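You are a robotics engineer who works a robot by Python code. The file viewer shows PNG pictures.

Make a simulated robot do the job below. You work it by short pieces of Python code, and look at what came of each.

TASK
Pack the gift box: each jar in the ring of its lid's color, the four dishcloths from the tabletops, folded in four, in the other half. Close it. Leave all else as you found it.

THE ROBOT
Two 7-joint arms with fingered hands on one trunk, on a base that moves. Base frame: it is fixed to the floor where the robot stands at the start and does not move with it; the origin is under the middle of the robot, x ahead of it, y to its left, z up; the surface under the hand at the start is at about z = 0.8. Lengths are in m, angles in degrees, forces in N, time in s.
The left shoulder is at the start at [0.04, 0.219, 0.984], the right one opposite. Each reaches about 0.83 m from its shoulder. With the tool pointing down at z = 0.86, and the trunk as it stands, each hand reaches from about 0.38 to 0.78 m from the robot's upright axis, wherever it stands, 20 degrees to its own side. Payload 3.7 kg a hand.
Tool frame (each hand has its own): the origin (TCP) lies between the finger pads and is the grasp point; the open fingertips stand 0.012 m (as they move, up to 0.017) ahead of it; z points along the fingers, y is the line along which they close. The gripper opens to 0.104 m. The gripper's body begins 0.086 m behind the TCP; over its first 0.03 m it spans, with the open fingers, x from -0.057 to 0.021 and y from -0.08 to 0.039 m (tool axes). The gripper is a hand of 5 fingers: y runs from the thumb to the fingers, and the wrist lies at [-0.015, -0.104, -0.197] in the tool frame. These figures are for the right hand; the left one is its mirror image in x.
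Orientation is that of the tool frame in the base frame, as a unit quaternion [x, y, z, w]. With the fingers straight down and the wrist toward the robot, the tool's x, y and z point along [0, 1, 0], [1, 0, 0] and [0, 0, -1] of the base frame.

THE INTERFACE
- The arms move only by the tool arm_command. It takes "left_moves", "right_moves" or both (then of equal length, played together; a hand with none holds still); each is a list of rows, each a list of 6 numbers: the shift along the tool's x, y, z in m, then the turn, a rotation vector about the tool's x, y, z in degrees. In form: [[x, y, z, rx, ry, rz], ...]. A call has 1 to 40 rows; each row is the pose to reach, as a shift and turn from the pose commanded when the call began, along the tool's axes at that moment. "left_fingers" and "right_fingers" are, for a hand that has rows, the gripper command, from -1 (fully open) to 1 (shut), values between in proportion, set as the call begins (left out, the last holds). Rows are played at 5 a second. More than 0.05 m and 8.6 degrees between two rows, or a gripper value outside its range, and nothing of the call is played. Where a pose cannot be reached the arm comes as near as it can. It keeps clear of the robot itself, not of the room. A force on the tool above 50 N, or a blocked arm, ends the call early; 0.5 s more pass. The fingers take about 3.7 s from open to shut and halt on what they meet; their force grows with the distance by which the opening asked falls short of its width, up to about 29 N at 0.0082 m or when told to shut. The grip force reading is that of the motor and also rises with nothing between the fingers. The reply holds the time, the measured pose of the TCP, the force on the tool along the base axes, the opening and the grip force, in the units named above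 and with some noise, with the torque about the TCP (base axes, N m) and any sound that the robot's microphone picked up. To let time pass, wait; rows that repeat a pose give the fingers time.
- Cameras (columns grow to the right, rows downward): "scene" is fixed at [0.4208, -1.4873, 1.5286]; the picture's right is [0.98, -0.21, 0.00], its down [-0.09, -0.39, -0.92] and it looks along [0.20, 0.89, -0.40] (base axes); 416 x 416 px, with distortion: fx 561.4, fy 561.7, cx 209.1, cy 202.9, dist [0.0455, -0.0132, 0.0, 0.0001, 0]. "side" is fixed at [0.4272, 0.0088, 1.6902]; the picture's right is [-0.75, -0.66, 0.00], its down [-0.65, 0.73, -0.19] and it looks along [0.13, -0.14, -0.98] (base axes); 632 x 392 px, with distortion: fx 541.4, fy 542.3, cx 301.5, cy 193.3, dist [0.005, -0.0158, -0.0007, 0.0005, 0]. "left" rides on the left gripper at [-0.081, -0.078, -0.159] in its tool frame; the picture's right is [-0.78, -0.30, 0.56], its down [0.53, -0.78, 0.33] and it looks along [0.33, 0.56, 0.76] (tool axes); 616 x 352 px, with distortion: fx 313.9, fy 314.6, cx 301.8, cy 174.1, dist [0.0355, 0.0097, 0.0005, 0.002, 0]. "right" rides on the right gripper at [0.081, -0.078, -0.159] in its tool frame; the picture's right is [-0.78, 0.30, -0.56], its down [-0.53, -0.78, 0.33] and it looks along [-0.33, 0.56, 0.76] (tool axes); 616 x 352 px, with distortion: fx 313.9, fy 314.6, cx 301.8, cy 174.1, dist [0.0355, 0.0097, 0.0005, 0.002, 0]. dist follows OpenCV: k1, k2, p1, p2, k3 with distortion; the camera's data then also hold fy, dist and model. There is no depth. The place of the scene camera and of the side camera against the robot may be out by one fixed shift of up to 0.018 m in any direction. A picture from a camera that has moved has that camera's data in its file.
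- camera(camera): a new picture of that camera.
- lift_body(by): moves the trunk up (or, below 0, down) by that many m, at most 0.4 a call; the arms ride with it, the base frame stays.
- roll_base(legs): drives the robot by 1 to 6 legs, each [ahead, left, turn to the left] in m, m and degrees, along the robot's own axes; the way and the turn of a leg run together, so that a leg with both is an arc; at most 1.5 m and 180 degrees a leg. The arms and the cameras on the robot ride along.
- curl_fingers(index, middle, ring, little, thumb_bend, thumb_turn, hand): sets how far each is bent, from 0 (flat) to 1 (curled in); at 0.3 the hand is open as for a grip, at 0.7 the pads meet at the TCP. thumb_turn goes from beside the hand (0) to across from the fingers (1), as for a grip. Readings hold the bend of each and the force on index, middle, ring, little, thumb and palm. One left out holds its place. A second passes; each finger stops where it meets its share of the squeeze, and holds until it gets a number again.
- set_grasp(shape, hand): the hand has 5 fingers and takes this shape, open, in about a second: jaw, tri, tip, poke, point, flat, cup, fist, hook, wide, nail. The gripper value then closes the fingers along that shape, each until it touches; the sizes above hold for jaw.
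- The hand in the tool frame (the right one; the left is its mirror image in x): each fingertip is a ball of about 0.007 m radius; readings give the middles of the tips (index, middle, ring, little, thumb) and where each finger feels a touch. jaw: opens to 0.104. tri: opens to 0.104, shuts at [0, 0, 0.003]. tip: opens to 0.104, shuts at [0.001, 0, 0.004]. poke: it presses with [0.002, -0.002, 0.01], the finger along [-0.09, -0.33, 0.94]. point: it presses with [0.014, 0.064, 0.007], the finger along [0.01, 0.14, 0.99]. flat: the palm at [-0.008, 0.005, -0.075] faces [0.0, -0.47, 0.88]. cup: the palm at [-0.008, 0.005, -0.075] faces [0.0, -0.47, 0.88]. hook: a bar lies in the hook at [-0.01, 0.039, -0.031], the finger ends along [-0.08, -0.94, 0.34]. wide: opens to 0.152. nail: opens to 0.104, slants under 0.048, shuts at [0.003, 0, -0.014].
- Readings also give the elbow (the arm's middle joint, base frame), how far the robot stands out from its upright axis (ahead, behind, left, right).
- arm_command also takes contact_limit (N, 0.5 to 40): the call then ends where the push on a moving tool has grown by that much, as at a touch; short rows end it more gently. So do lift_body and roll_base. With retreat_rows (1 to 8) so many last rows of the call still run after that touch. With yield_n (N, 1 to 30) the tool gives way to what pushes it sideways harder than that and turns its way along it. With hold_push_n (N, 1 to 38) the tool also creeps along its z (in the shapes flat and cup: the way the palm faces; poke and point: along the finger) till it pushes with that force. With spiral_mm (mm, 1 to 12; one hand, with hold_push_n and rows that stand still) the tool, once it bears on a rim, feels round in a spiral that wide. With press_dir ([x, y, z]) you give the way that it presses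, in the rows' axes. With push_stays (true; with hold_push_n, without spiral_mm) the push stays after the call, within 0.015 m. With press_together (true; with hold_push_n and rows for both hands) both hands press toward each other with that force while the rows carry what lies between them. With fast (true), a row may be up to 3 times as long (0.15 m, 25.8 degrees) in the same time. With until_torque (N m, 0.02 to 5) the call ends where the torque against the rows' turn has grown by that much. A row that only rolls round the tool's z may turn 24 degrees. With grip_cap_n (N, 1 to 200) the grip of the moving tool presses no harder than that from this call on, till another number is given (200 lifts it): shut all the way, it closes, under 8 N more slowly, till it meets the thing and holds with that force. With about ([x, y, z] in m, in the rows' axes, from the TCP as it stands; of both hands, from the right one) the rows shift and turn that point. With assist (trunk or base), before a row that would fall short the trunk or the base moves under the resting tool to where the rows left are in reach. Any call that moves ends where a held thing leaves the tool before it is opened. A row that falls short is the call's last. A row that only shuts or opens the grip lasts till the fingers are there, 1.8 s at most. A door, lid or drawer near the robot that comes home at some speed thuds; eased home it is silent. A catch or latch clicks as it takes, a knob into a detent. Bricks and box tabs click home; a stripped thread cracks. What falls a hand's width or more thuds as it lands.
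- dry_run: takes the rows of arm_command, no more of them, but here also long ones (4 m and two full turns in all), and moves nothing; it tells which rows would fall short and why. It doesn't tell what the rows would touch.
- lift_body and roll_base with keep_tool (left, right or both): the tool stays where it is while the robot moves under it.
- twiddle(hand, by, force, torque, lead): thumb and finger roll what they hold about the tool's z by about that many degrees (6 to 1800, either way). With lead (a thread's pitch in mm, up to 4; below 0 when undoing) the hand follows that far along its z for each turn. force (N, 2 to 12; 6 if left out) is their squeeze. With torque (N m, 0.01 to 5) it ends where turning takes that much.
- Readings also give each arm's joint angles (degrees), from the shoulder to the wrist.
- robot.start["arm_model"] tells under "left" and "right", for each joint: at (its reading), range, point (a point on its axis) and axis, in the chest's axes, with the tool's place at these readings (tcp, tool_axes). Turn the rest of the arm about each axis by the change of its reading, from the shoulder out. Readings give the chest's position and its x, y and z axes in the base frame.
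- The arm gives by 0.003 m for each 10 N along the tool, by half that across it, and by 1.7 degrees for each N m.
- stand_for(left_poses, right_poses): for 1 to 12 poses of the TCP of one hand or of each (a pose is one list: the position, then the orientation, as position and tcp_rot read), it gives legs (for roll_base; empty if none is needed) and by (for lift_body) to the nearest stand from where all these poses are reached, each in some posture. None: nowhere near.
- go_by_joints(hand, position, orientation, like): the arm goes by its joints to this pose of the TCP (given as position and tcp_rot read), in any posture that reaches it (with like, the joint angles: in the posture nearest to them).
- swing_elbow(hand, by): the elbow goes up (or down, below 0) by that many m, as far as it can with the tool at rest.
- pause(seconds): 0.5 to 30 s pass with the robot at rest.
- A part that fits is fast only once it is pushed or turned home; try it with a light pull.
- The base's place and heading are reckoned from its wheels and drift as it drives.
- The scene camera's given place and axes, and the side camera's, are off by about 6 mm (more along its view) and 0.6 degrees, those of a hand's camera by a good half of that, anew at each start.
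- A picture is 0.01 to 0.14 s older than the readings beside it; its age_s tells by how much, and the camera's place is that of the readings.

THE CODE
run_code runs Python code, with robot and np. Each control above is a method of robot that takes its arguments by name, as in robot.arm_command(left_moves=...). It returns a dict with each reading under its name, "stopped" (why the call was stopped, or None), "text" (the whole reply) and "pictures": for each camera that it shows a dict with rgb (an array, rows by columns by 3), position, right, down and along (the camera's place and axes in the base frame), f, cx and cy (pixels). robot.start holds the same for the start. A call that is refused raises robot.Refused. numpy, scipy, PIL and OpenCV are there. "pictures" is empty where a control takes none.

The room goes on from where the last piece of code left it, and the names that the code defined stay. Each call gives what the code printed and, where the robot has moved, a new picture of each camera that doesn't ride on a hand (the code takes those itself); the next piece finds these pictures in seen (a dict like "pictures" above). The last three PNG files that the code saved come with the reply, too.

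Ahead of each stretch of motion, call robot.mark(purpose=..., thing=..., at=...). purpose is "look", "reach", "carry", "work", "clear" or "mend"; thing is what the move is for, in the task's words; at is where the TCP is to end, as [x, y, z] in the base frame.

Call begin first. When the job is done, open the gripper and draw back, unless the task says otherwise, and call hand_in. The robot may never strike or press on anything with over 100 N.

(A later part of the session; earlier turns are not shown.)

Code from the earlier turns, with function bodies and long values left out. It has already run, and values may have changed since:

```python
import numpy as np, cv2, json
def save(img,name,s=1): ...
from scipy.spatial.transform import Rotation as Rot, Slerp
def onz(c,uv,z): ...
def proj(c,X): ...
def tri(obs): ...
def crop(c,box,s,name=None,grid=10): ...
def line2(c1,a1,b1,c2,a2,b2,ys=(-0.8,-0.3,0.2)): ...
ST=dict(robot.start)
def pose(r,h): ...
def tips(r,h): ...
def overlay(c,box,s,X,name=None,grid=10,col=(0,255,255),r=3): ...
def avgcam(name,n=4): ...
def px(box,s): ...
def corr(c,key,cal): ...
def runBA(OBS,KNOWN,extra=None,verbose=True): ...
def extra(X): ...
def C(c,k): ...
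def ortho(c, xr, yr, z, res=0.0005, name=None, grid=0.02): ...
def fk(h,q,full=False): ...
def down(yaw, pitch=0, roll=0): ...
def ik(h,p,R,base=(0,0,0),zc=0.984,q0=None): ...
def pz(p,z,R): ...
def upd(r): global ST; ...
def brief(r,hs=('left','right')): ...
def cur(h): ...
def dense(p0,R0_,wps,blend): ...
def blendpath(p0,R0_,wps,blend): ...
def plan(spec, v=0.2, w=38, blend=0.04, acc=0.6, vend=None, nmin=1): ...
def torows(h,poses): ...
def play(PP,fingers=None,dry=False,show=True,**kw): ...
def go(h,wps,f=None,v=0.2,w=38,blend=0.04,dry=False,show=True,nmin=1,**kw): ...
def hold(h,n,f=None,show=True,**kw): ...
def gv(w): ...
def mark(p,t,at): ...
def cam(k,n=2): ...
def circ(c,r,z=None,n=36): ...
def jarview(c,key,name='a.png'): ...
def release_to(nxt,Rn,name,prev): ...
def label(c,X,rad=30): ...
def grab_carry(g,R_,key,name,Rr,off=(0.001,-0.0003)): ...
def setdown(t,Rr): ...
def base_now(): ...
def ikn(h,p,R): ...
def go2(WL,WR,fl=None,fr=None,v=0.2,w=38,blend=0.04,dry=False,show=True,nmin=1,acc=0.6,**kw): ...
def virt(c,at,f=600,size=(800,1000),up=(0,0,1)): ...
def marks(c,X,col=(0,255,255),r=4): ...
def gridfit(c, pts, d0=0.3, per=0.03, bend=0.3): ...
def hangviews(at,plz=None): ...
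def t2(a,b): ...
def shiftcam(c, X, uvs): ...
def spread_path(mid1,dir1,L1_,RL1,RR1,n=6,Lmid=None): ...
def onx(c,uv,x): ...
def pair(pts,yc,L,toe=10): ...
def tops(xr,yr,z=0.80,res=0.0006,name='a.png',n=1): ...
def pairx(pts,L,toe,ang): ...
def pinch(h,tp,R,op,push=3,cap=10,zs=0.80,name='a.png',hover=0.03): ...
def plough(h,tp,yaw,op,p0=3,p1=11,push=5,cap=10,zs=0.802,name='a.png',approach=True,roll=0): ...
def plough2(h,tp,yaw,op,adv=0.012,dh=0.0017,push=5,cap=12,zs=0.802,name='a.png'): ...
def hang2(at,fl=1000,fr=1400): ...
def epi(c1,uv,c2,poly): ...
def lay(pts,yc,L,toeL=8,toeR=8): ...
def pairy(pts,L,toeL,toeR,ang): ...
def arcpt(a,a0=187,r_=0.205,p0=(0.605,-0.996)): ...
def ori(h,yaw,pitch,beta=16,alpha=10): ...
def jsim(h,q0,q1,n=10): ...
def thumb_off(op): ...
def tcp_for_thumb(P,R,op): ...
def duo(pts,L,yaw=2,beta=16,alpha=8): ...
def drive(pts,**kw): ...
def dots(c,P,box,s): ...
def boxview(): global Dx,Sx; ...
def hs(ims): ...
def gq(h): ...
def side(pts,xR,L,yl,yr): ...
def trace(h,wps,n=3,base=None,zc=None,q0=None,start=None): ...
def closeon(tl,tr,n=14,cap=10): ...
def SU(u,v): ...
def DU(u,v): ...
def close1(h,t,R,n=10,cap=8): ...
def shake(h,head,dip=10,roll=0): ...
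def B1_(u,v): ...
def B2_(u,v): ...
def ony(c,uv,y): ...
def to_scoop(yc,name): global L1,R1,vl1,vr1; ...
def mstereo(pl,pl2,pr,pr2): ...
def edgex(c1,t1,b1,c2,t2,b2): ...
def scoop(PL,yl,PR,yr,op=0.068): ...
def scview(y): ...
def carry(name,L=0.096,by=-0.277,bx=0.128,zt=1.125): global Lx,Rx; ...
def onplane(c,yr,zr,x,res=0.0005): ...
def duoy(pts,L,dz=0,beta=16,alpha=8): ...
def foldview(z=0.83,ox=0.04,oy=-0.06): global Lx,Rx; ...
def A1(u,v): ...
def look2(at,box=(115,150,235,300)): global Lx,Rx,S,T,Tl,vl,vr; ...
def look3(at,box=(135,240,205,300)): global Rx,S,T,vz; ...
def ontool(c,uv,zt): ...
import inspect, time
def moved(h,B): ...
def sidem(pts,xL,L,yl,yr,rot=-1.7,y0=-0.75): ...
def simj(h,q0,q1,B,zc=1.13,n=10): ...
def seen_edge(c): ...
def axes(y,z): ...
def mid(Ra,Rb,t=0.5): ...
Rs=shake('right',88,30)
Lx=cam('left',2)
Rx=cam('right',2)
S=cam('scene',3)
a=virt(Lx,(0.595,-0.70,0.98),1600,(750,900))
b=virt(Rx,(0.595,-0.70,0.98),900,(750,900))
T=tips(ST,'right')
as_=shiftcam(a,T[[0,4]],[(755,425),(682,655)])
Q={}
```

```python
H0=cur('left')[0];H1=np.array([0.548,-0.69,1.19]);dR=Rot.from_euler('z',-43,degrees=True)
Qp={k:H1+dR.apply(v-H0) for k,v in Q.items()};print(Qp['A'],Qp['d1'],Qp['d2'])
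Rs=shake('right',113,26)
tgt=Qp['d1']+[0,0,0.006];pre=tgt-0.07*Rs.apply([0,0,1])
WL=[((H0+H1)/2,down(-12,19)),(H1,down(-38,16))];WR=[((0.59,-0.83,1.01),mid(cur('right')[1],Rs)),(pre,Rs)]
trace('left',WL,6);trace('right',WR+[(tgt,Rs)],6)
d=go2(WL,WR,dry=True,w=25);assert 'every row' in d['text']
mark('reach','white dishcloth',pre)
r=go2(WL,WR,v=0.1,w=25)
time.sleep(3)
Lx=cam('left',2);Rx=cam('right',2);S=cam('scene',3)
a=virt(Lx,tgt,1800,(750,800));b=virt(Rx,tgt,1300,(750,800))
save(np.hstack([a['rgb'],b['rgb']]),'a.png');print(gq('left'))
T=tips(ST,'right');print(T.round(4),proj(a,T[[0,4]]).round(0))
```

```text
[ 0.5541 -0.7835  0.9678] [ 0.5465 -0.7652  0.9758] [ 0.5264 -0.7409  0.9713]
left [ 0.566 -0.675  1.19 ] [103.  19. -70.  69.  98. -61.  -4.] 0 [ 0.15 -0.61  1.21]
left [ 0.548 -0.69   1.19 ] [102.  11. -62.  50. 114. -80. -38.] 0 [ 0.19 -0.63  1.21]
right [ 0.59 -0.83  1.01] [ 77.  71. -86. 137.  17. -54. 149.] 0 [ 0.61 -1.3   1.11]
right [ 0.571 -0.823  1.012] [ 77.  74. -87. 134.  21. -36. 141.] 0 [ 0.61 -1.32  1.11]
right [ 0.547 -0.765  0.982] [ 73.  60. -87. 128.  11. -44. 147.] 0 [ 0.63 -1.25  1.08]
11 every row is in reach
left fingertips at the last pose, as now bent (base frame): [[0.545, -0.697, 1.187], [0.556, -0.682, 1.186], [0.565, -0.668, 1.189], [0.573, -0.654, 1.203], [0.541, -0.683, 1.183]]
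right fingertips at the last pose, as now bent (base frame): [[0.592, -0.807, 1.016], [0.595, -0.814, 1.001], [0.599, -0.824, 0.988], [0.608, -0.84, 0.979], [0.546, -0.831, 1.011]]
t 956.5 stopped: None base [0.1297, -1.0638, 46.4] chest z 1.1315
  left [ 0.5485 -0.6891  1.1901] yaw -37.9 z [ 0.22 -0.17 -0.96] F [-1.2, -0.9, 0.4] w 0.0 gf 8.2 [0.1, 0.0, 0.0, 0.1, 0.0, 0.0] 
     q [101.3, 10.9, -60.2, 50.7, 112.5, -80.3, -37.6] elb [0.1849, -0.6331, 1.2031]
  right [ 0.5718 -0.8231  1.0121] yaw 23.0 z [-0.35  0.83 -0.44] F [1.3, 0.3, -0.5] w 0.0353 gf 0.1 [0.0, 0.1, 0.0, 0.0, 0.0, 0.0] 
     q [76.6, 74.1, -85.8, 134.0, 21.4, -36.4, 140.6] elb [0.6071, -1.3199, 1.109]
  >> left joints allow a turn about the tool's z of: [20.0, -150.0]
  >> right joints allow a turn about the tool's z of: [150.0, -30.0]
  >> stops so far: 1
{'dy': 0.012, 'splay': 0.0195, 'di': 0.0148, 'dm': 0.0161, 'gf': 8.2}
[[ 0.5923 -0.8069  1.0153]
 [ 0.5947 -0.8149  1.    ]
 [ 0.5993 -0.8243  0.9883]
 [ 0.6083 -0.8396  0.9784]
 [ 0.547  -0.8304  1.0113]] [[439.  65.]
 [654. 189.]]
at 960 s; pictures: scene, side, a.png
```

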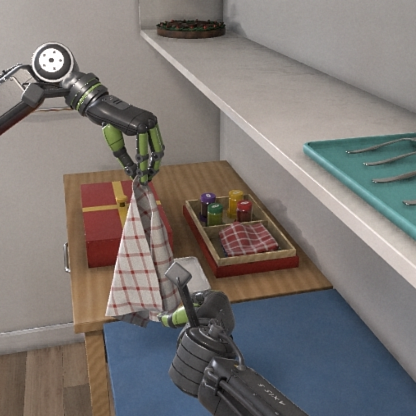

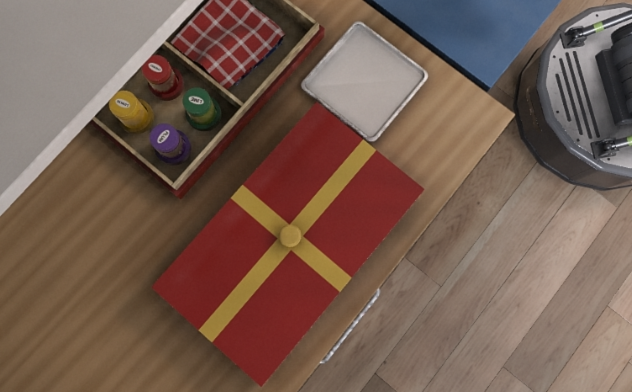

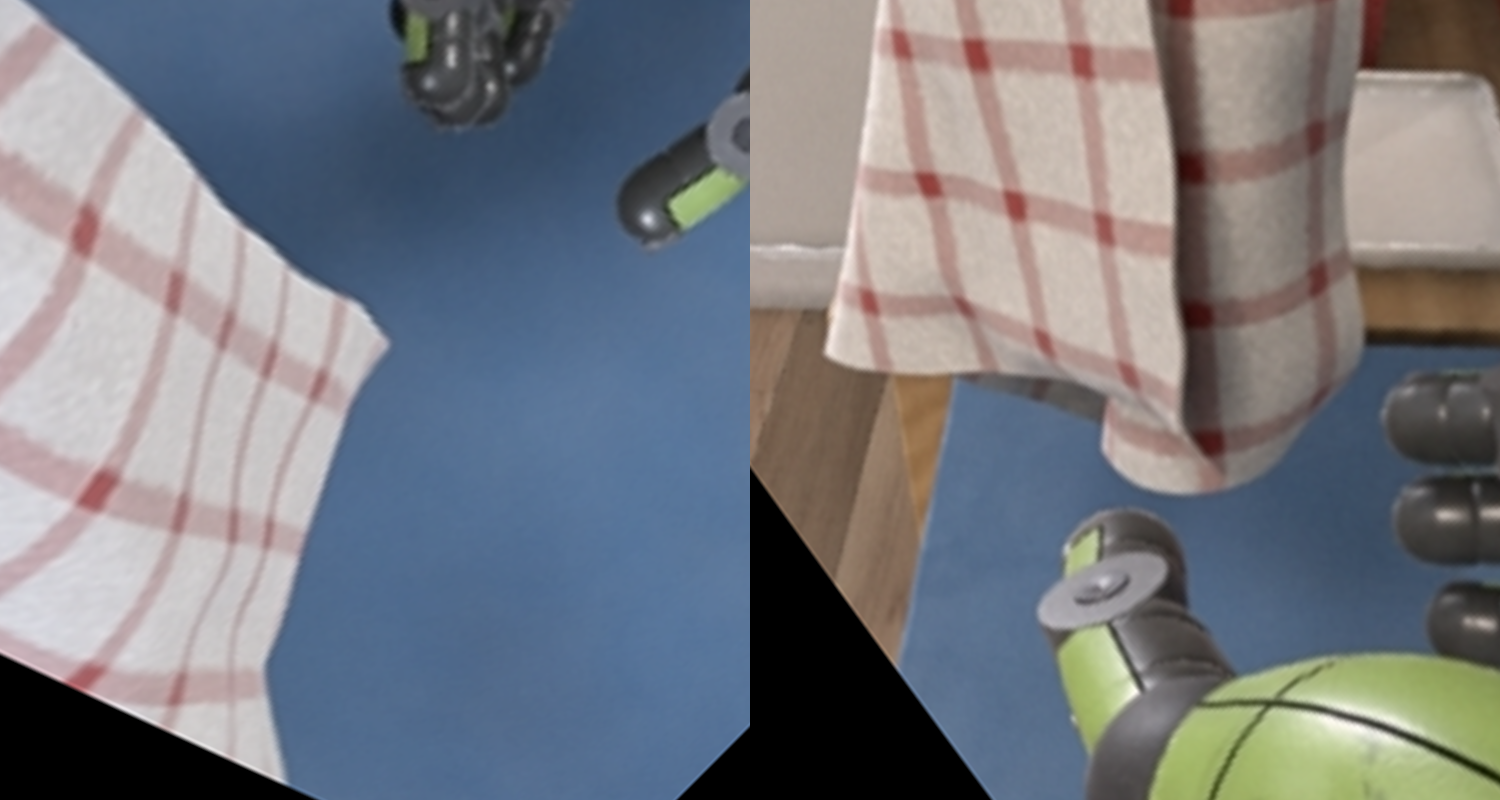

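```python
as_=shiftcam(a,T[[0,4]],[(437,73),(650,207)])
p,R=cur('right')
Q={}
for k,(u,w) in dict(A=((389,345),(1184,437)),d1=((345,402),(1129,375)),u1=((320,385),(1103,228)),u2=((270,362),(1080,60)),d1b=((320,385),(1129,375)),u1b=((270,362),(1103,228)),u2b=((228,330),(1080,60)),h1=((345,300),(1173,240)),m1=((268,533),(1015,206))).items():
    X,e=tri([(as_,u),(b,(w[0]-750,w[1]))]);Q[k]=X;print(k,X.round(4),e,R.inv().apply(X-p).round(4))
for i,j in (('d1','u1'),('u1','u2'),('d1b','u1b'),('u1b','u2b'),('d1','A'),('d1b','A'),('u1','m1')): print(i,j,np.linalg.norm(Q[i]-Q[j]).round(4))
save(np.hstack([crop(S,(100,240,200,335),8,None,10),virt(Rx,Q['d1'],3000,(700,760))['rgb']]),'b.png')
print(proj(S,T-[0.027,-0.07,0]).round(1))
```

```text
shift [ 0.0033 -0.003  -0.0019]
A [ 0.5578 -0.7765  0.9828] [0.0005, 0.0005] [-0.0056  0.0059  0.0562]
d1 [ 0.5486 -0.7615  0.9858] [0.0014, 0.0014] [0.0047 0.0034 0.0706]
u1 [ 0.5431 -0.7526  1.0139] [0.0004, 0.0004] [0.0345 0.0017 0.0675]
u2 [ 0.5391 -0.7412  1.0418] [0.0001, 0.0001] [0.0649 0.0026 0.0661]
d1b [ 0.5514 -0.7596  0.9859] [0.0044, 0.0044] [0.0051 0.0067 0.0712]
u1b [ 0.5473 -0.7478  1.0132] [0.0052, 0.0052] [0.0351 0.0075 0.0703]
u2b [ 0.543  -0.7384  1.0427] [0.0045, 0.0045] [0.0661 0.0072 0.0667]
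h1 [ 0.5548 -0.7643  1.019 ] [0.0002, 0.0002] [0.0324 0.008  0.0515]
m1 [ 0.5253 -0.7312  1.0045] [0.0003, 0.0003] [ 0.0377 -0.0062  0.0956]
d1 u1 0.03
u1 u2 0.0304
d1b u1b 0.03
u1b u2b 0.0313
d1 A 0.0179
d1b A 0.0184
u1 m1 0.0294
[[187.  297.9]
 [189.6 308.5]
 [193.6 317.6]
 [201.2 327.6]
 [161.1 312.1]]
at 960 s; pictures: b.png
```

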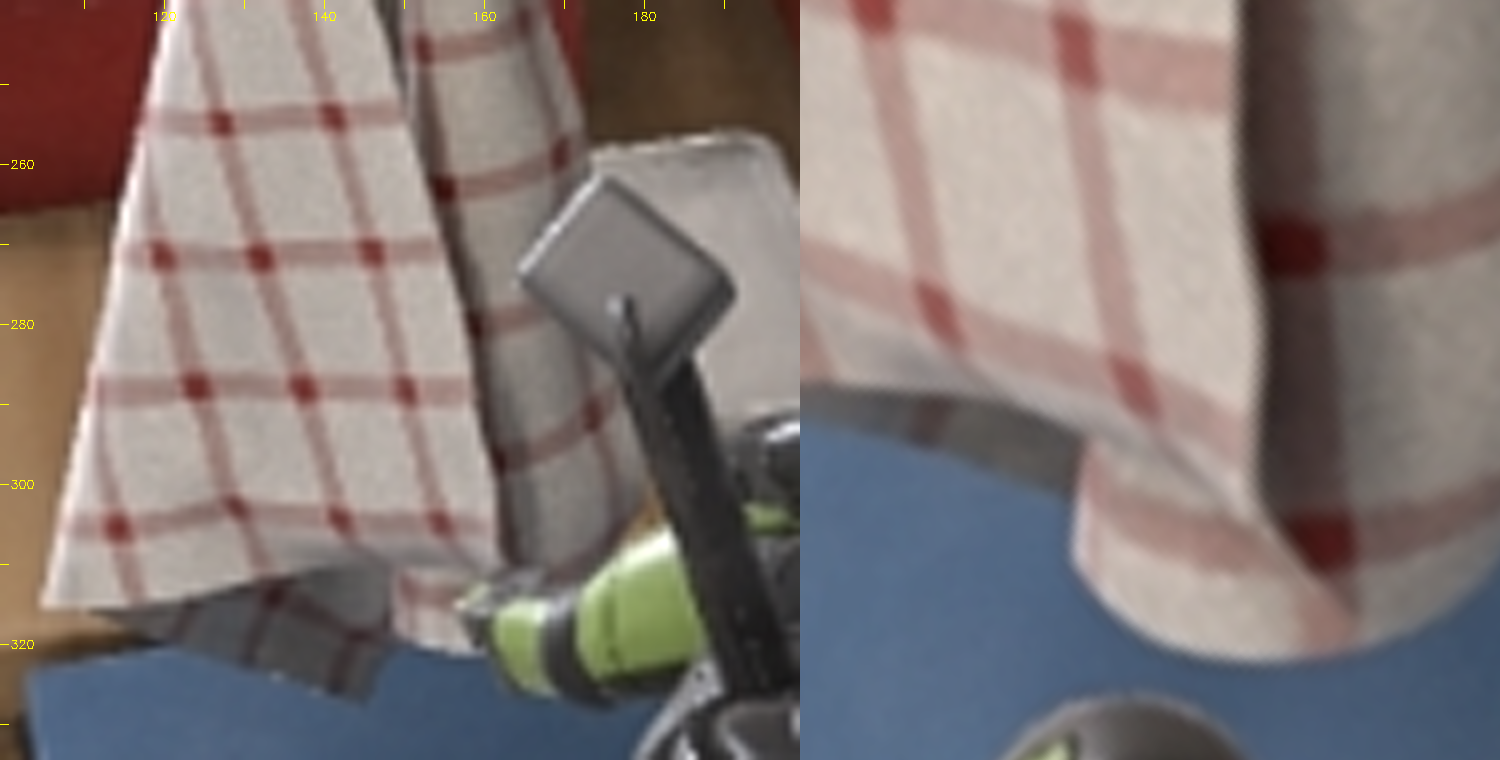

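```python
tgt=p+R.apply([0.010,0.003,0.070]);b0_=b
mark('reach','white dishcloth',tgt)
r=go('right',[(p+R.apply([0.009,0.003,0.035]),R),(tgt,R)],f=gv(0.026),v=0.07,blend=0.02)
time.sleep(0.8)
Lx=cam('left',2);Rx=cam('right',2);S=cam('scene',3)
a=virt(Lx,tgt,2200,(750,800));b=virt(Rx,tgt,1300,(750,800))
save(np.hstack([a['rgb'],b['rgb']]),'a.png')
save(crop(S,(100,240,200,335),8,None,10),'b.png')
```

```text
t 961.5 stopped: None base [0.1297, -1.0638, 46.4] chest z 1.1307
  right [ 0.5486 -0.7596  0.9906] yaw 23.0 z [-0.35  0.83 -0.44] F [1.2, 0.3, -0.7] w 0.0257 gf 0.0 [0.0, 0.1, 0.0, 0.0, 0.1, 0.1] 
     q [74.6, 59.2, -86.7, 128.2, 14.0, -44.8, 146.1] elb [0.6291, -1.244, 1.085]
  >> right joints allow a turn about the tool's z of: [150.0, -50.0]
  >> stops so far: 1
at 963 s; pictures: scene, side, a.png, b.png
```

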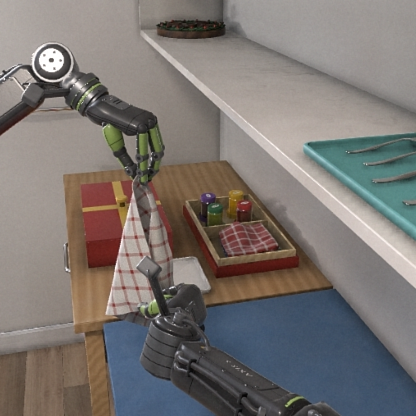

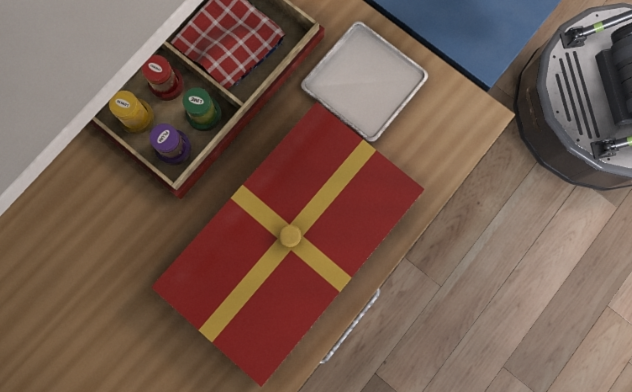

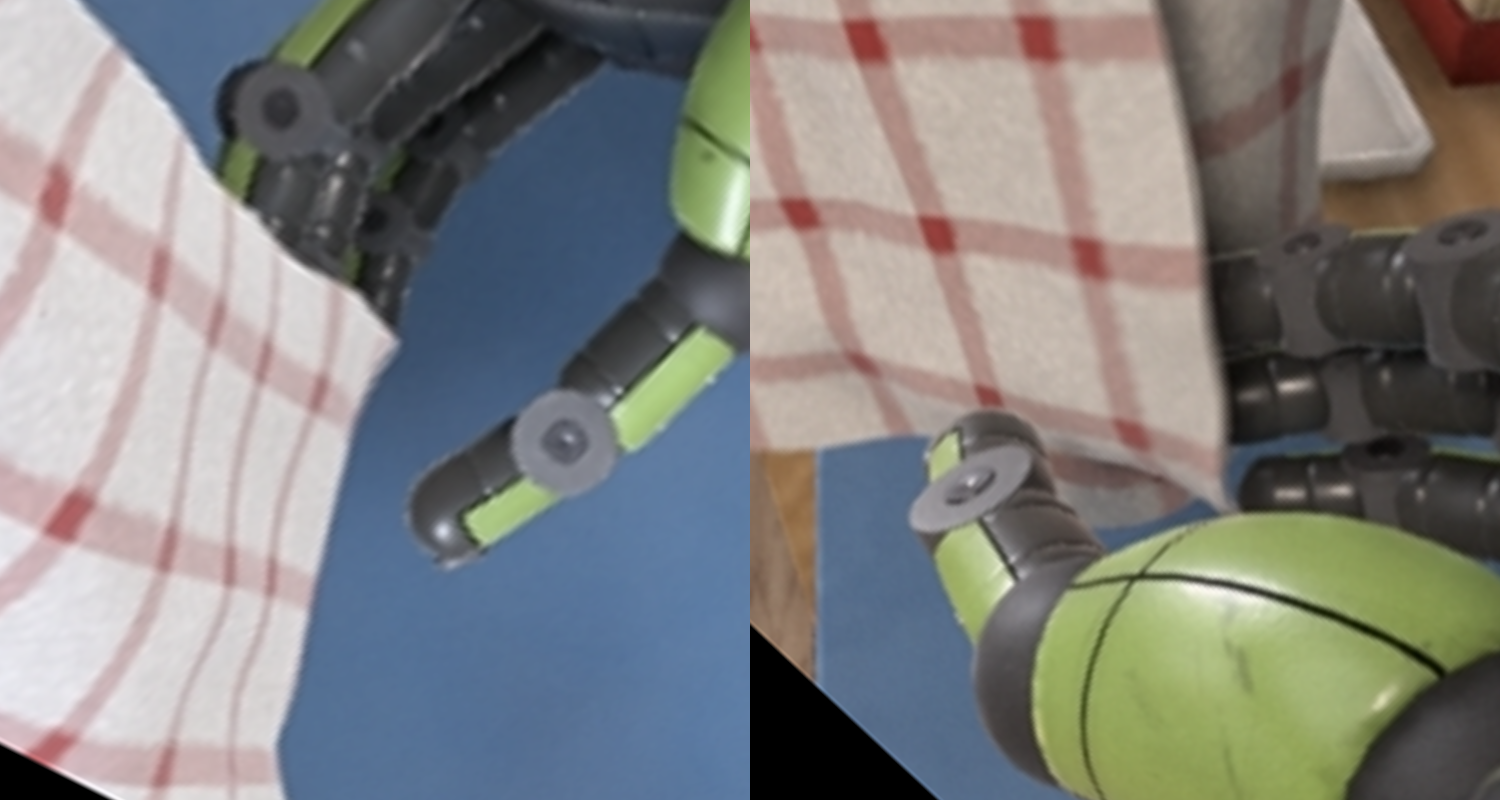

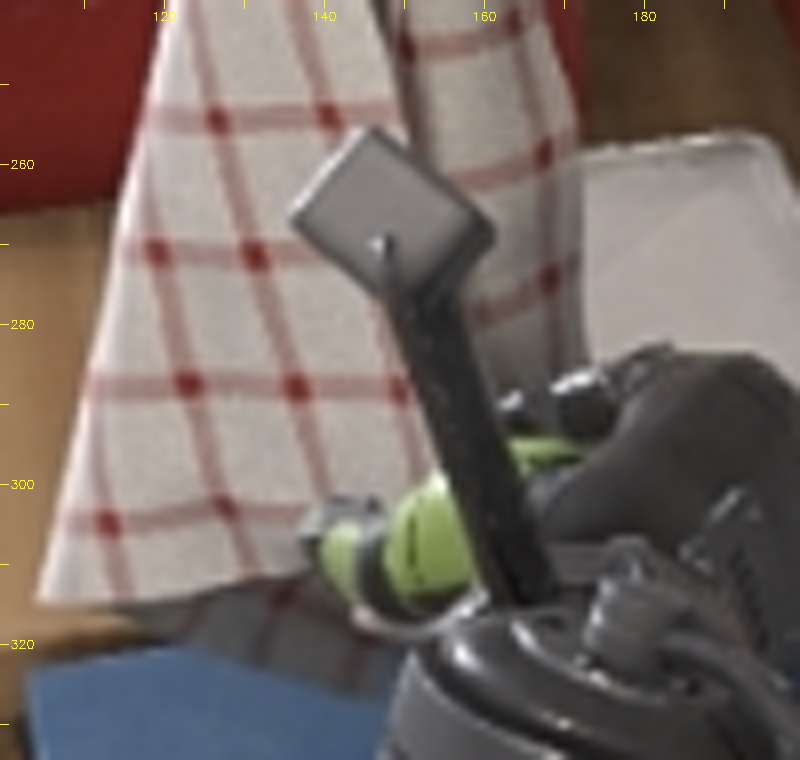

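```python
r=hold('right',7,f=1,grip_cap_n=8)
print(gq('left'),gq('right'))
Lx=cam('left',2);Rx=cam('right',2)
a=virt(Lx,tgt,2200,(750,800));b=virt(Rx,tgt,1300,(750,800))
save(np.hstack([a['rgb'],b['rgb']]),'a.png')
print(np.linalg.norm(cur('left')[0]-cur('right')[0]))
```

```text
t 966.6 stopped: None base [0.1297, -1.0638, 46.4] chest z 1.1307
  right [ 0.5485 -0.7597  0.9906] yaw 23.0 z [-0.35  0.83 -0.44] F [0.9, 0.3, -0.3] w 0.0 gf 8.1 [0.0, 0.0, 0.1, 0.0, 0.0, 0.0] 
     q [74.6, 59.2, -86.7, 128.2, 14.0, -44.8, 146.0] elb [0.6291, -1.244, 1.085]
  >> right joints allow a turn about the tool's z of: [150.0, -50.0]
  >> stops so far: 1
{'dy': 0.012, 'splay': 0.0195, 'di': 0.0148, 'dm': 0.0161, 'gf': 8.0} {'dy': 0.0125, 'splay': 0.0167, 'di': 0.0154, 'dm': 0.0147, 'gf': 8.1}
0.21114885248423715
at 967 s; pictures: scene, side, a.png
```

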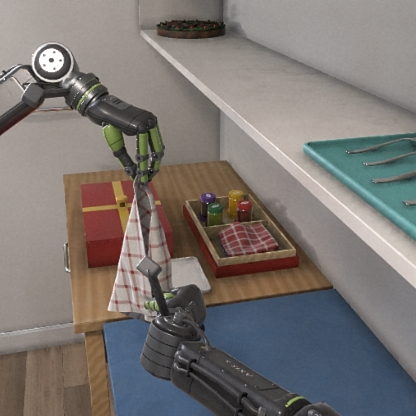

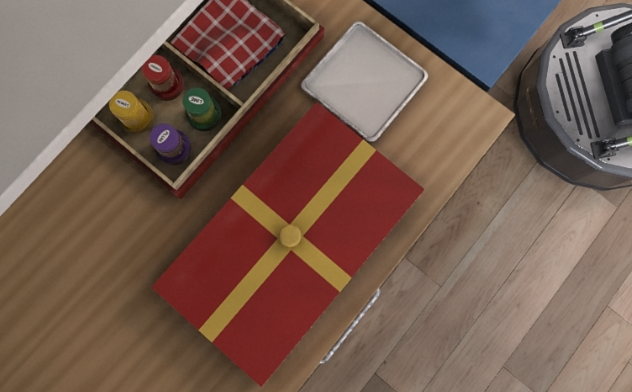

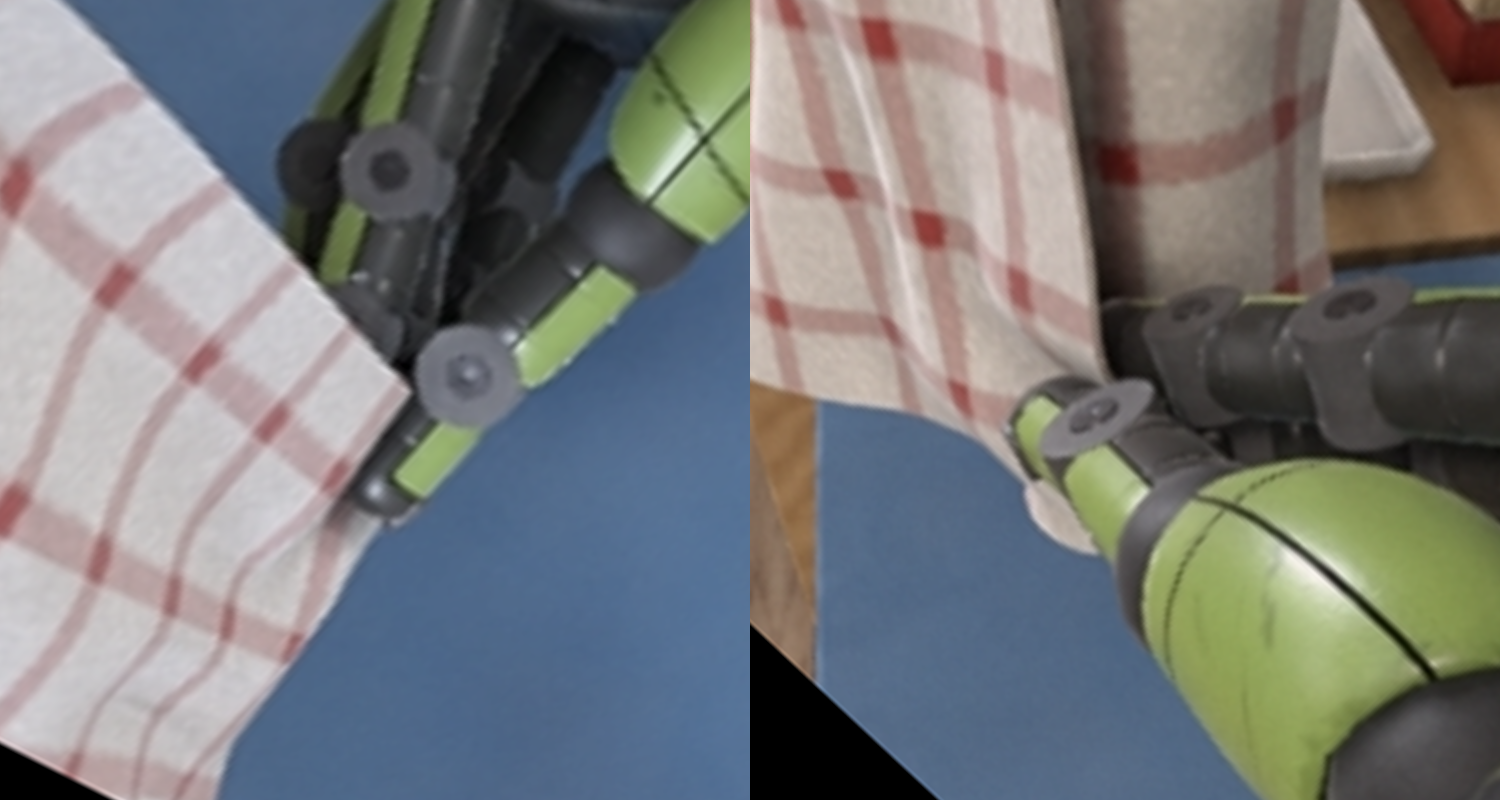

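```python
pl,Rl=cur('left');pr,Rr=cur('right')
WL=[((0.525,-0.675,1.185),down(-10,18)),((0.49,-0.665,1.15),down(20,20)),((0.46,-0.675,1.11),down(48,22)),((0.445,-0.685,1.09),down(68,22))]
WR=[((0.585,-0.785,1.02),mid(Rr,down(40,22))),((0.625,-0.79,1.06),down(45,20)),((0.652,-0.745,1.08),down(68,24)),((0.662,-0.692,1.088),down(88,30))]
print([round(float(np.linalg.norm(np.array(a_[0])-b_[0])),3) for a_,b_ in zip(WL,WR)])
trace('left',WL,8);trace('right',WR,8)
d=go2(WL,WR,dry=True,v=0.12,w=30)
save(np.hstack([ortho(Lx,(0.40,0.80),(-0.95,-0.55),0.80,0.0007,None,0.02),ortho(Rx,(0.40,0.80),(-0.70,-0.30),0.80,0.0007,None,0.02)]),'a.png')
for u in [(953-750,378),(905-750,660)]: print('edge',onz(b0_,u,0.80))
```

```text
[0.207, 0.205, 0.207, 0.217]
left [ 0.525 -0.675  1.185] [102.  26. -68.  81.  94. -63.   3.] 0 [ 0.12 -0.59  1.2 ]
left [ 0.49  -0.665  1.15 ] [105.  32. -77. 104.  65. -69.  52.] 0 [ 0.08 -0.58  1.21]
left [ 0.46  -0.675  1.11 ] [107.  25. -84. 115.  50. -96.  87.] 0 [ 0.12 -0.6   1.22]
left [ 0.445 -0.685  1.09 ] [ 110.   15.  -90.  111.   55. -112.  107.] 0 [ 0.16 -0.63  1.24]
right [ 0.585 -0.785  1.02 ] [ 96.  57. -93. 128.  38. -62. 112.] 0 [ 0.64 -1.23  1.15]
right [ 0.625 -0.79   1.06 ] [110.  49. -98. 119.  49. -74.  80.] 0 [ 0.63 -1.19  1.21]
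right [ 0.652 -0.745  1.08 ] [109.  52. -98. 106.  62. -44.  49.] 0 [ 0.63 -1.2   1.2 ]
right [ 0.662 -0.692  1.088] [ 99.  47. -90.  87.  98. -30.  -2.] 0 [ 0.64 -1.17  1.17]
21 every row is in reach
left fingertips at the last pose, as now bent (base frame): [[0.454, -0.684, 1.087], [0.436, -0.678, 1.086], [0.42, -0.674, 1.089], [0.404, -0.671, 1.102], [0.442, -0.692, 1.082]]
right fingertips at the last pose, as now bent (base frame): [[0.656, -0.685, 1.086], [0.673, -0.687, 1.085], [0.689, -0.692, 1.087], [0.705, -0.698, 1.099], [0.664, -0.696, 1.08]]
edge [ 0.4808 -0.553   0.8   ]
edge [ 0.4755 -0.6928  0.8   ]
at 967 s; pictures: scene, side, a.png
```

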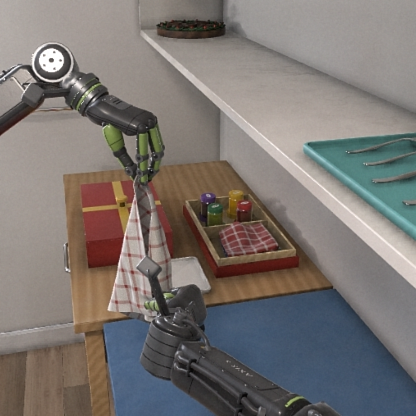

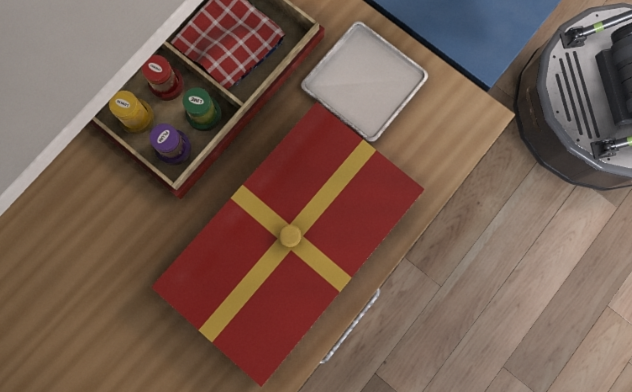

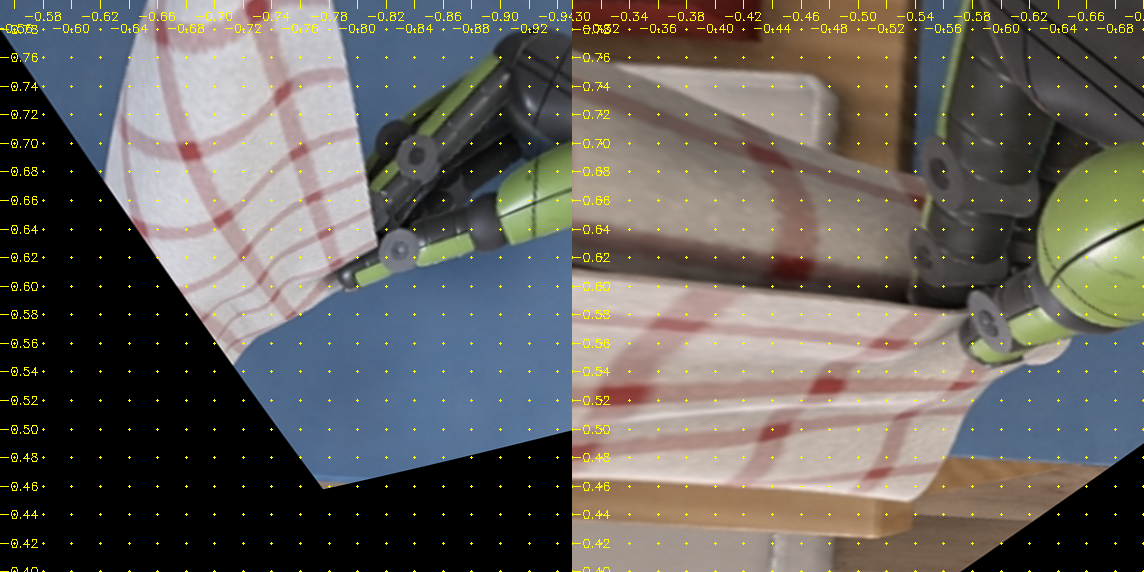

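```python
WL[-1]=((0.445,-0.68,1.09),down(66,22));WR[-1]=((0.664,-0.688,1.088),down(87,30))
d=go2(WL,WR,dry=True,v=0.12,w=30);assert 'every row' in d['text']
mark('carry','white dishcloth',WL[-1][0])
r=go2(WL,WR,v=0.12,w=30)
print(gq('left'),gq('right'))
time.sleep(2.5)
Lx=cam('left',2);Rx=cam('right',2);S=cam('scene',3)
save(np.vstack([Lx['rgb'],Rx['rgb']]),'b.png',1.6);save(crop(S,(70,190,290,400),5,None,10),'a.png')
```

```text
21 every row is in reach
left fingertips at the last pose, as now bent (base frame): [[0.454, -0.679, 1.087], [0.436, -0.672, 1.086], [0.421, -0.668, 1.089], [0.405, -0.664, 1.102], [0.442, -0.687, 1.082]]
right fingertips at the last pose, as now bent (base frame): [[0.658, -0.681, 1.086], [0.675, -0.683, 1.085], [0.691, -0.689, 1.087], [0.707, -0.694, 1.099], [0.666, -0.692, 1.08]]
t 971.7 stopped: None base [0.1297, -1.0638, 46.4] chest z 1.1314
  left [ 0.4455 -0.6785  1.0898] yaw 65.9 z [ 0.15  0.34 -0.93] F [3.7, -2.7, -1.5] w 0.0 gf 7.3 [0.0, 0.1, 0.1, 0.0, 0.0, 0.1] 
     q [115.7, 16.7, -96.0, 112.2, 58.2, -104.9, 108.3] elb [0.145, -0.6321, 1.264]
  right [ 0.6635 -0.6876  1.0882] yaw 86.9 z [ 0.03  0.5  -0.87] F [-0.5, 0.0, -1.3] w 0.0 gf 7.7 [0.0, 0.0, 0.0, 0.0, 0.0, 0.1] 
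     q [103.0, 45.8, -95.3, 87.0, 98.1, -27.4, 0.7] elb [0.6329, -1.169, 1.1831]
  >> left joints allow a turn about the tool's z of: [250.0, -90.0]
  >> right joints allow a turn about the tool's z of: [0.0, 0.0]
  >> stops so far: 1
{'dy': 0.0115, 'splay': 0.0195, 'di': 0.0146, 'dm': 0.0158, 'gf': 7.3} {'dy': 0.0124, 'splay': 0.0176, 'di': 0.0157, 'dm': 0.0147, 'gf': 7.7}
at 974 s; pictures: scene, side, b.png, a.png
```

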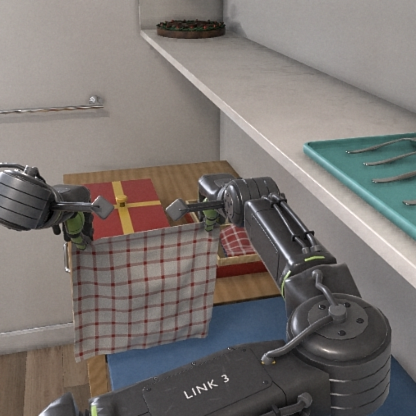

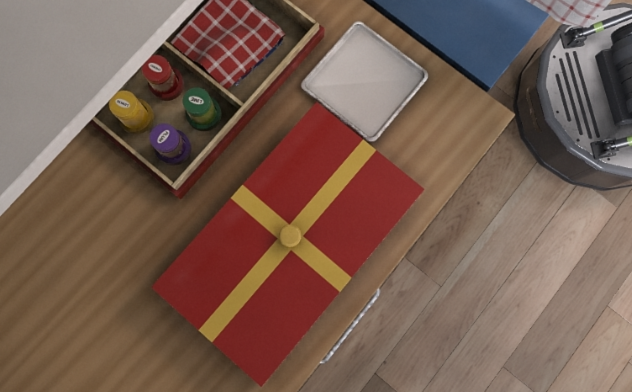

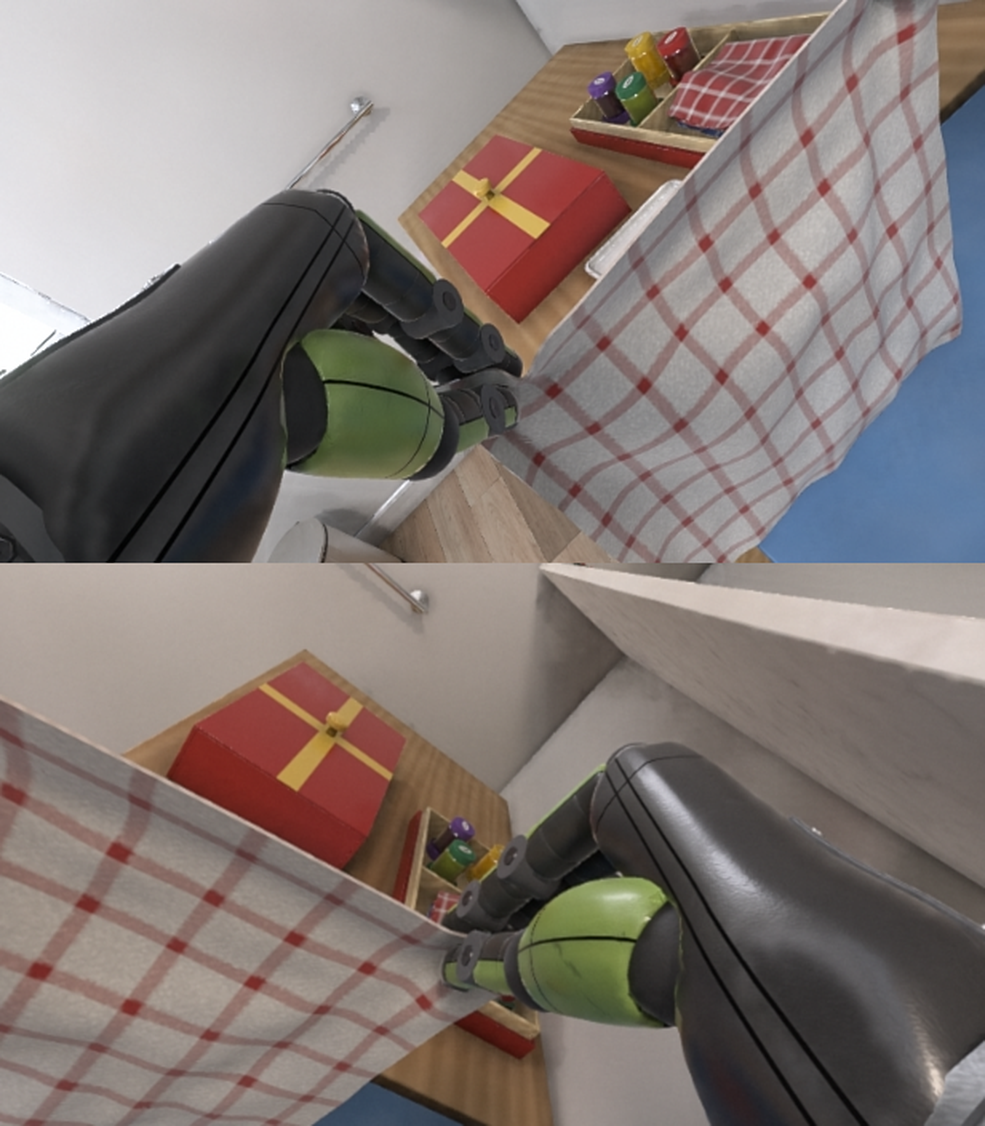

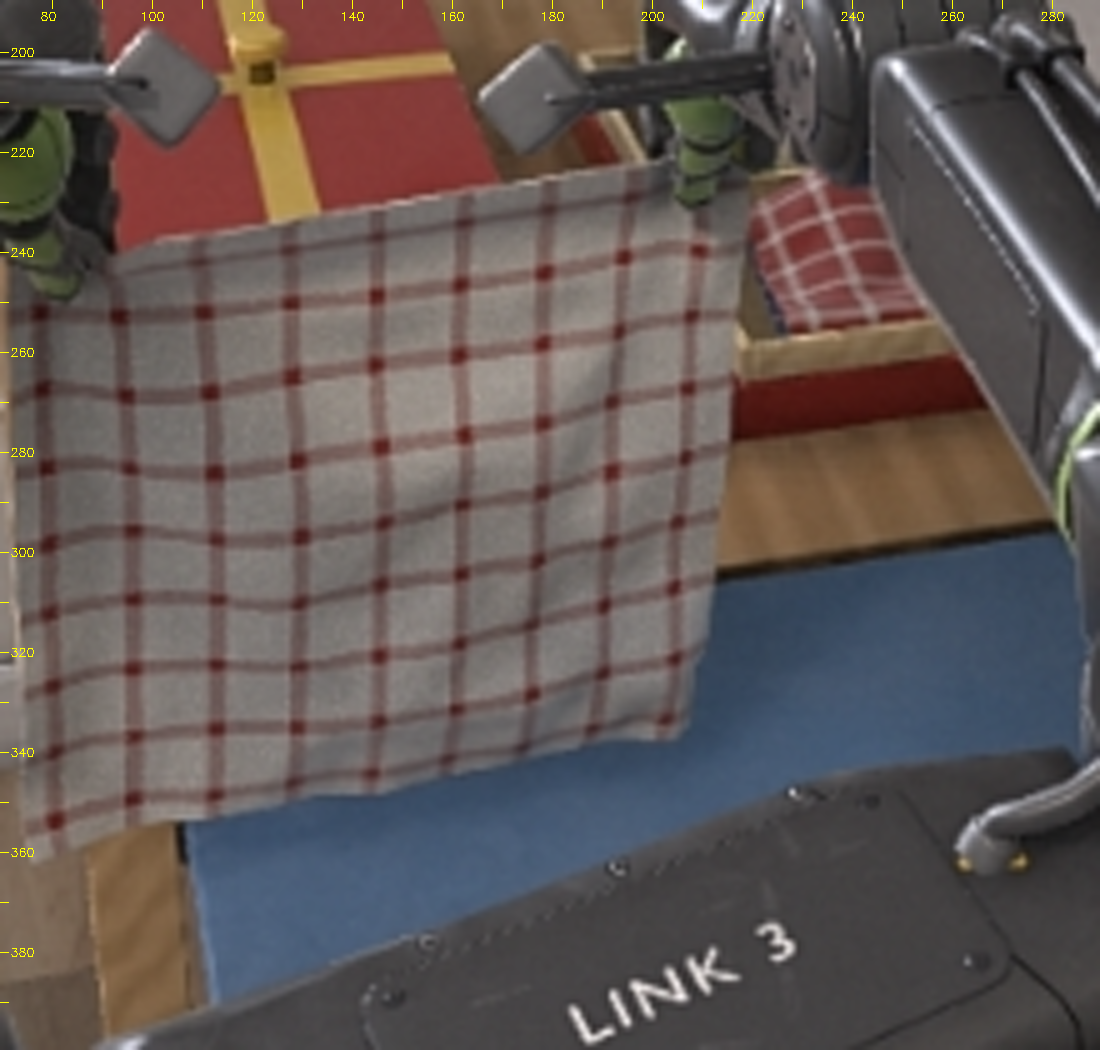

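```python
tl=tips(ST,'left')[4];tr=tips(ST,'right')[4]
fl_=onz(S,(81,246),tl[2]);fr_=onz(S,(208.5,227.5),tr[2])
print(tl,fl_,tl-fl_);print(tr,fr_,tr-fr_)
for u in [(76,362),(206,337),(72,252),(218.5,232)]: print(u,ony(S,u,-0.61).round(4),ony(S,u,-0.63).round(4))
D=cam('side',2);save(crop(D,(500,0,632,60),8,None,10),'a.png')
save(ortho(Lx,(0.40,0.80),(-0.85,-0.50),0.80,0.0006,None,0.02),'b.png')
```

```text
[ 0.4419 -0.6855  1.0823] [ 0.4069 -0.6484  1.0823] [ 0.035  -0.0371  0.    ]
[ 0.6656 -0.693   1.0803] [ 0.6259 -0.6262  1.0803] [ 0.0397 -0.0668  0.    ]
(76, 362) [ 0.3748 -0.61    0.8202] [ 0.3761 -0.63    0.8362]
(206, 337) [ 0.6238 -0.61    0.8335] [ 0.6195 -0.63    0.8493]
(72, 252) [ 0.3899 -0.61    1.0525] [ 0.3908 -0.63    1.0632]
(218.5, 232) [ 0.648  -0.61    1.0608] [ 0.6431 -0.63    1.0714]
at 974 s; pictures: a.png, b.png
```

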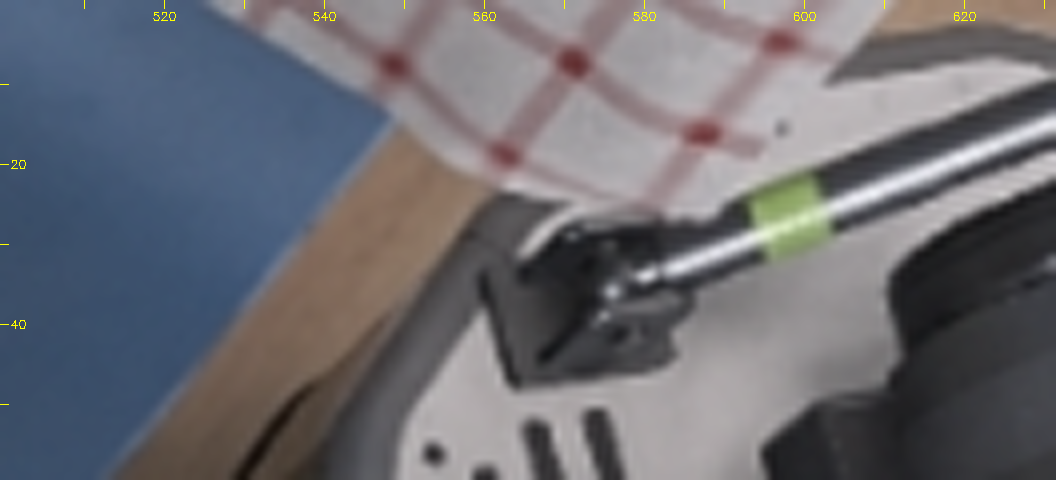

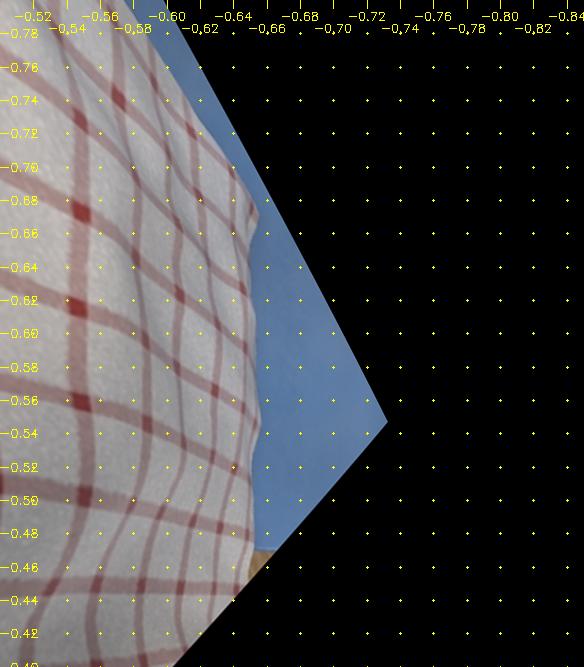

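```python
pts=[(-0.668,1.078,22,30),(-0.656,1.062,22,30),(-0.676,1.039,20,28),(-0.731,0.989,16,22),(-0.791,0.940,10,13),(-0.849,0.897,4,4)]
WL,WR=sidem(pts,0.456,0.216,66,87,rot=-2.2,y0=-0.68)
WR=[(p_-[0,0,0.005*(1-i/5)],R_x) for i,(p_,R_x) in enumerate(WR)]
trace('left',WL,4);trace('right',WR,4)
d=go2(WL,WR,v=0.12,blend=0.02,dry=True)
assert 'every row' in d['text']
mark('work','white dishcloth',WL[-1][0])
r=go2(WL,WR,v=0.12,blend=0.02)
print(gq('left'),gq('right'))
Lx,Rx=tops((0.38,0.74),(-0.88,-0.58),0.802,0.00045)
save(np.vstack([Lx['rgb'],Rx['rgb']]),'b.png',1.6)
```

```text
left [ 0.456 -0.668  1.078] [ 114.   16.  -98.  110.   56. -103.  108.] 0 [ 0.15 -0.63  1.26]
left [ 0.457 -0.656  1.062] [ 112.   17. -100.  110.   54. -101.  108.] 0 [ 0.15 -0.62  1.25]
left [ 0.456 -0.676  1.039] [ 111.   15. -100.  111.   55. -102.  112.] 0 [ 0.16 -0.63  1.24]
left [ 0.454 -0.731  0.989] [ 105.    8. -100.  112.   56. -105.  120.] 0 [ 0.2  -0.64  1.21]
left [ 0.452 -0.791  0.94 ] [  99.    1. -100.  111.   58. -107.  127.] 0 [ 0.23 -0.67  1.18]
left [ 0.45  -0.849  0.897] [  93.   -6. -101.  108.   60. -107.  132.] 0 [ 0.26 -0.69  1.15]
right [ 0.672 -0.676  1.073] [100.  44. -94.  83. 100. -26.  -4.] 0 [ 0.63 -1.16  1.17]
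right [ 0.673 -0.664  1.058] [ 98.  42. -94.  81. 100. -25.  -4.] 0 [ 0.63 -1.14  1.17]
right [ 0.672 -0.684  1.036] [ 97.  45. -96.  85.  98. -25.  -3.] 0 [ 0.64 -1.16  1.16]
right [ 0.67  -0.739  0.987] [  97.   52. -100.   93.   95.  -26.   -2.] 0 [ 0.64 -1.2   1.15]
right [ 0.668 -0.799  0.939] [  97.   58. -104.   99.   94.  -32.   -2.] 0 [ 0.63 -1.23  1.15]
right [ 0.665 -0.857  0.897] [  97.   63. -108.  102.   93.  -37.   -3.] 0 [ 0.63 -1.26  1.15]
14 every row is in reach
left fingertips at the last pose, as now bent (base frame): [[0.458, -0.849, 0.893], [0.44, -0.842, 0.893], [0.425, -0.837, 0.896], [0.411, -0.829, 0.91], [0.446, -0.857, 0.892]]
right fingertips at the last pose, as now bent (base frame): [[0.66, -0.852, 0.892], [0.677, -0.854, 0.892], [0.693, -0.858, 0.896], [0.709, -0.858, 0.909], [0.667, -0.865, 0.891]]
t 976.7 stopped: None base [0.1297, -1.0638, 46.4] chest z 1.1264
  left [ 0.4496 -0.8475  0.897 ] yaw 65.8 z [ 0.03  0.06 -1.  ] F [4.4, -3.4, -2.1] w 0.0 gf 7.8 [0.0, 0.0, 0.0, 0.0, 0.0, 0.0] 
     q [91.0, -5.0, -98.1, 108.6, 57.7, -109.8, 130.0] elb [0.2552, -0.6889, 1.1301]
  right [ 0.6656 -0.8577  0.8964] yaw 87.2 z [ 0.    0.07 -1.  ] F [-1.1, 0.3, -1.5] w 0.0 gf 8.0 [0.0, 0.0, 0.0, 0.0, 0.1, 0.0] 
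     q [99.5, 62.7, -109.6, 102.7, 93.8, -37.3, -3.1] elb [0.628, -1.2599, 1.1469]
  >> left joints allow a turn about the tool's z of: [280.0, -50.0]
  >> right joints allow a turn about the tool's z of: [170.0, -160.0]
  >> stops so far: 1
{'dy': 0.0115, 'splay': 0.0195, 'di': 0.0146, 'dm': 0.0158, 'gf': 7.8} {'dy': 0.0124, 'splay': 0.0176, 'di': 0.0157, 'dm': 0.0147, 'gf': 8.0}
at 977 s; pictures: scene, side, a.png, b.png
```

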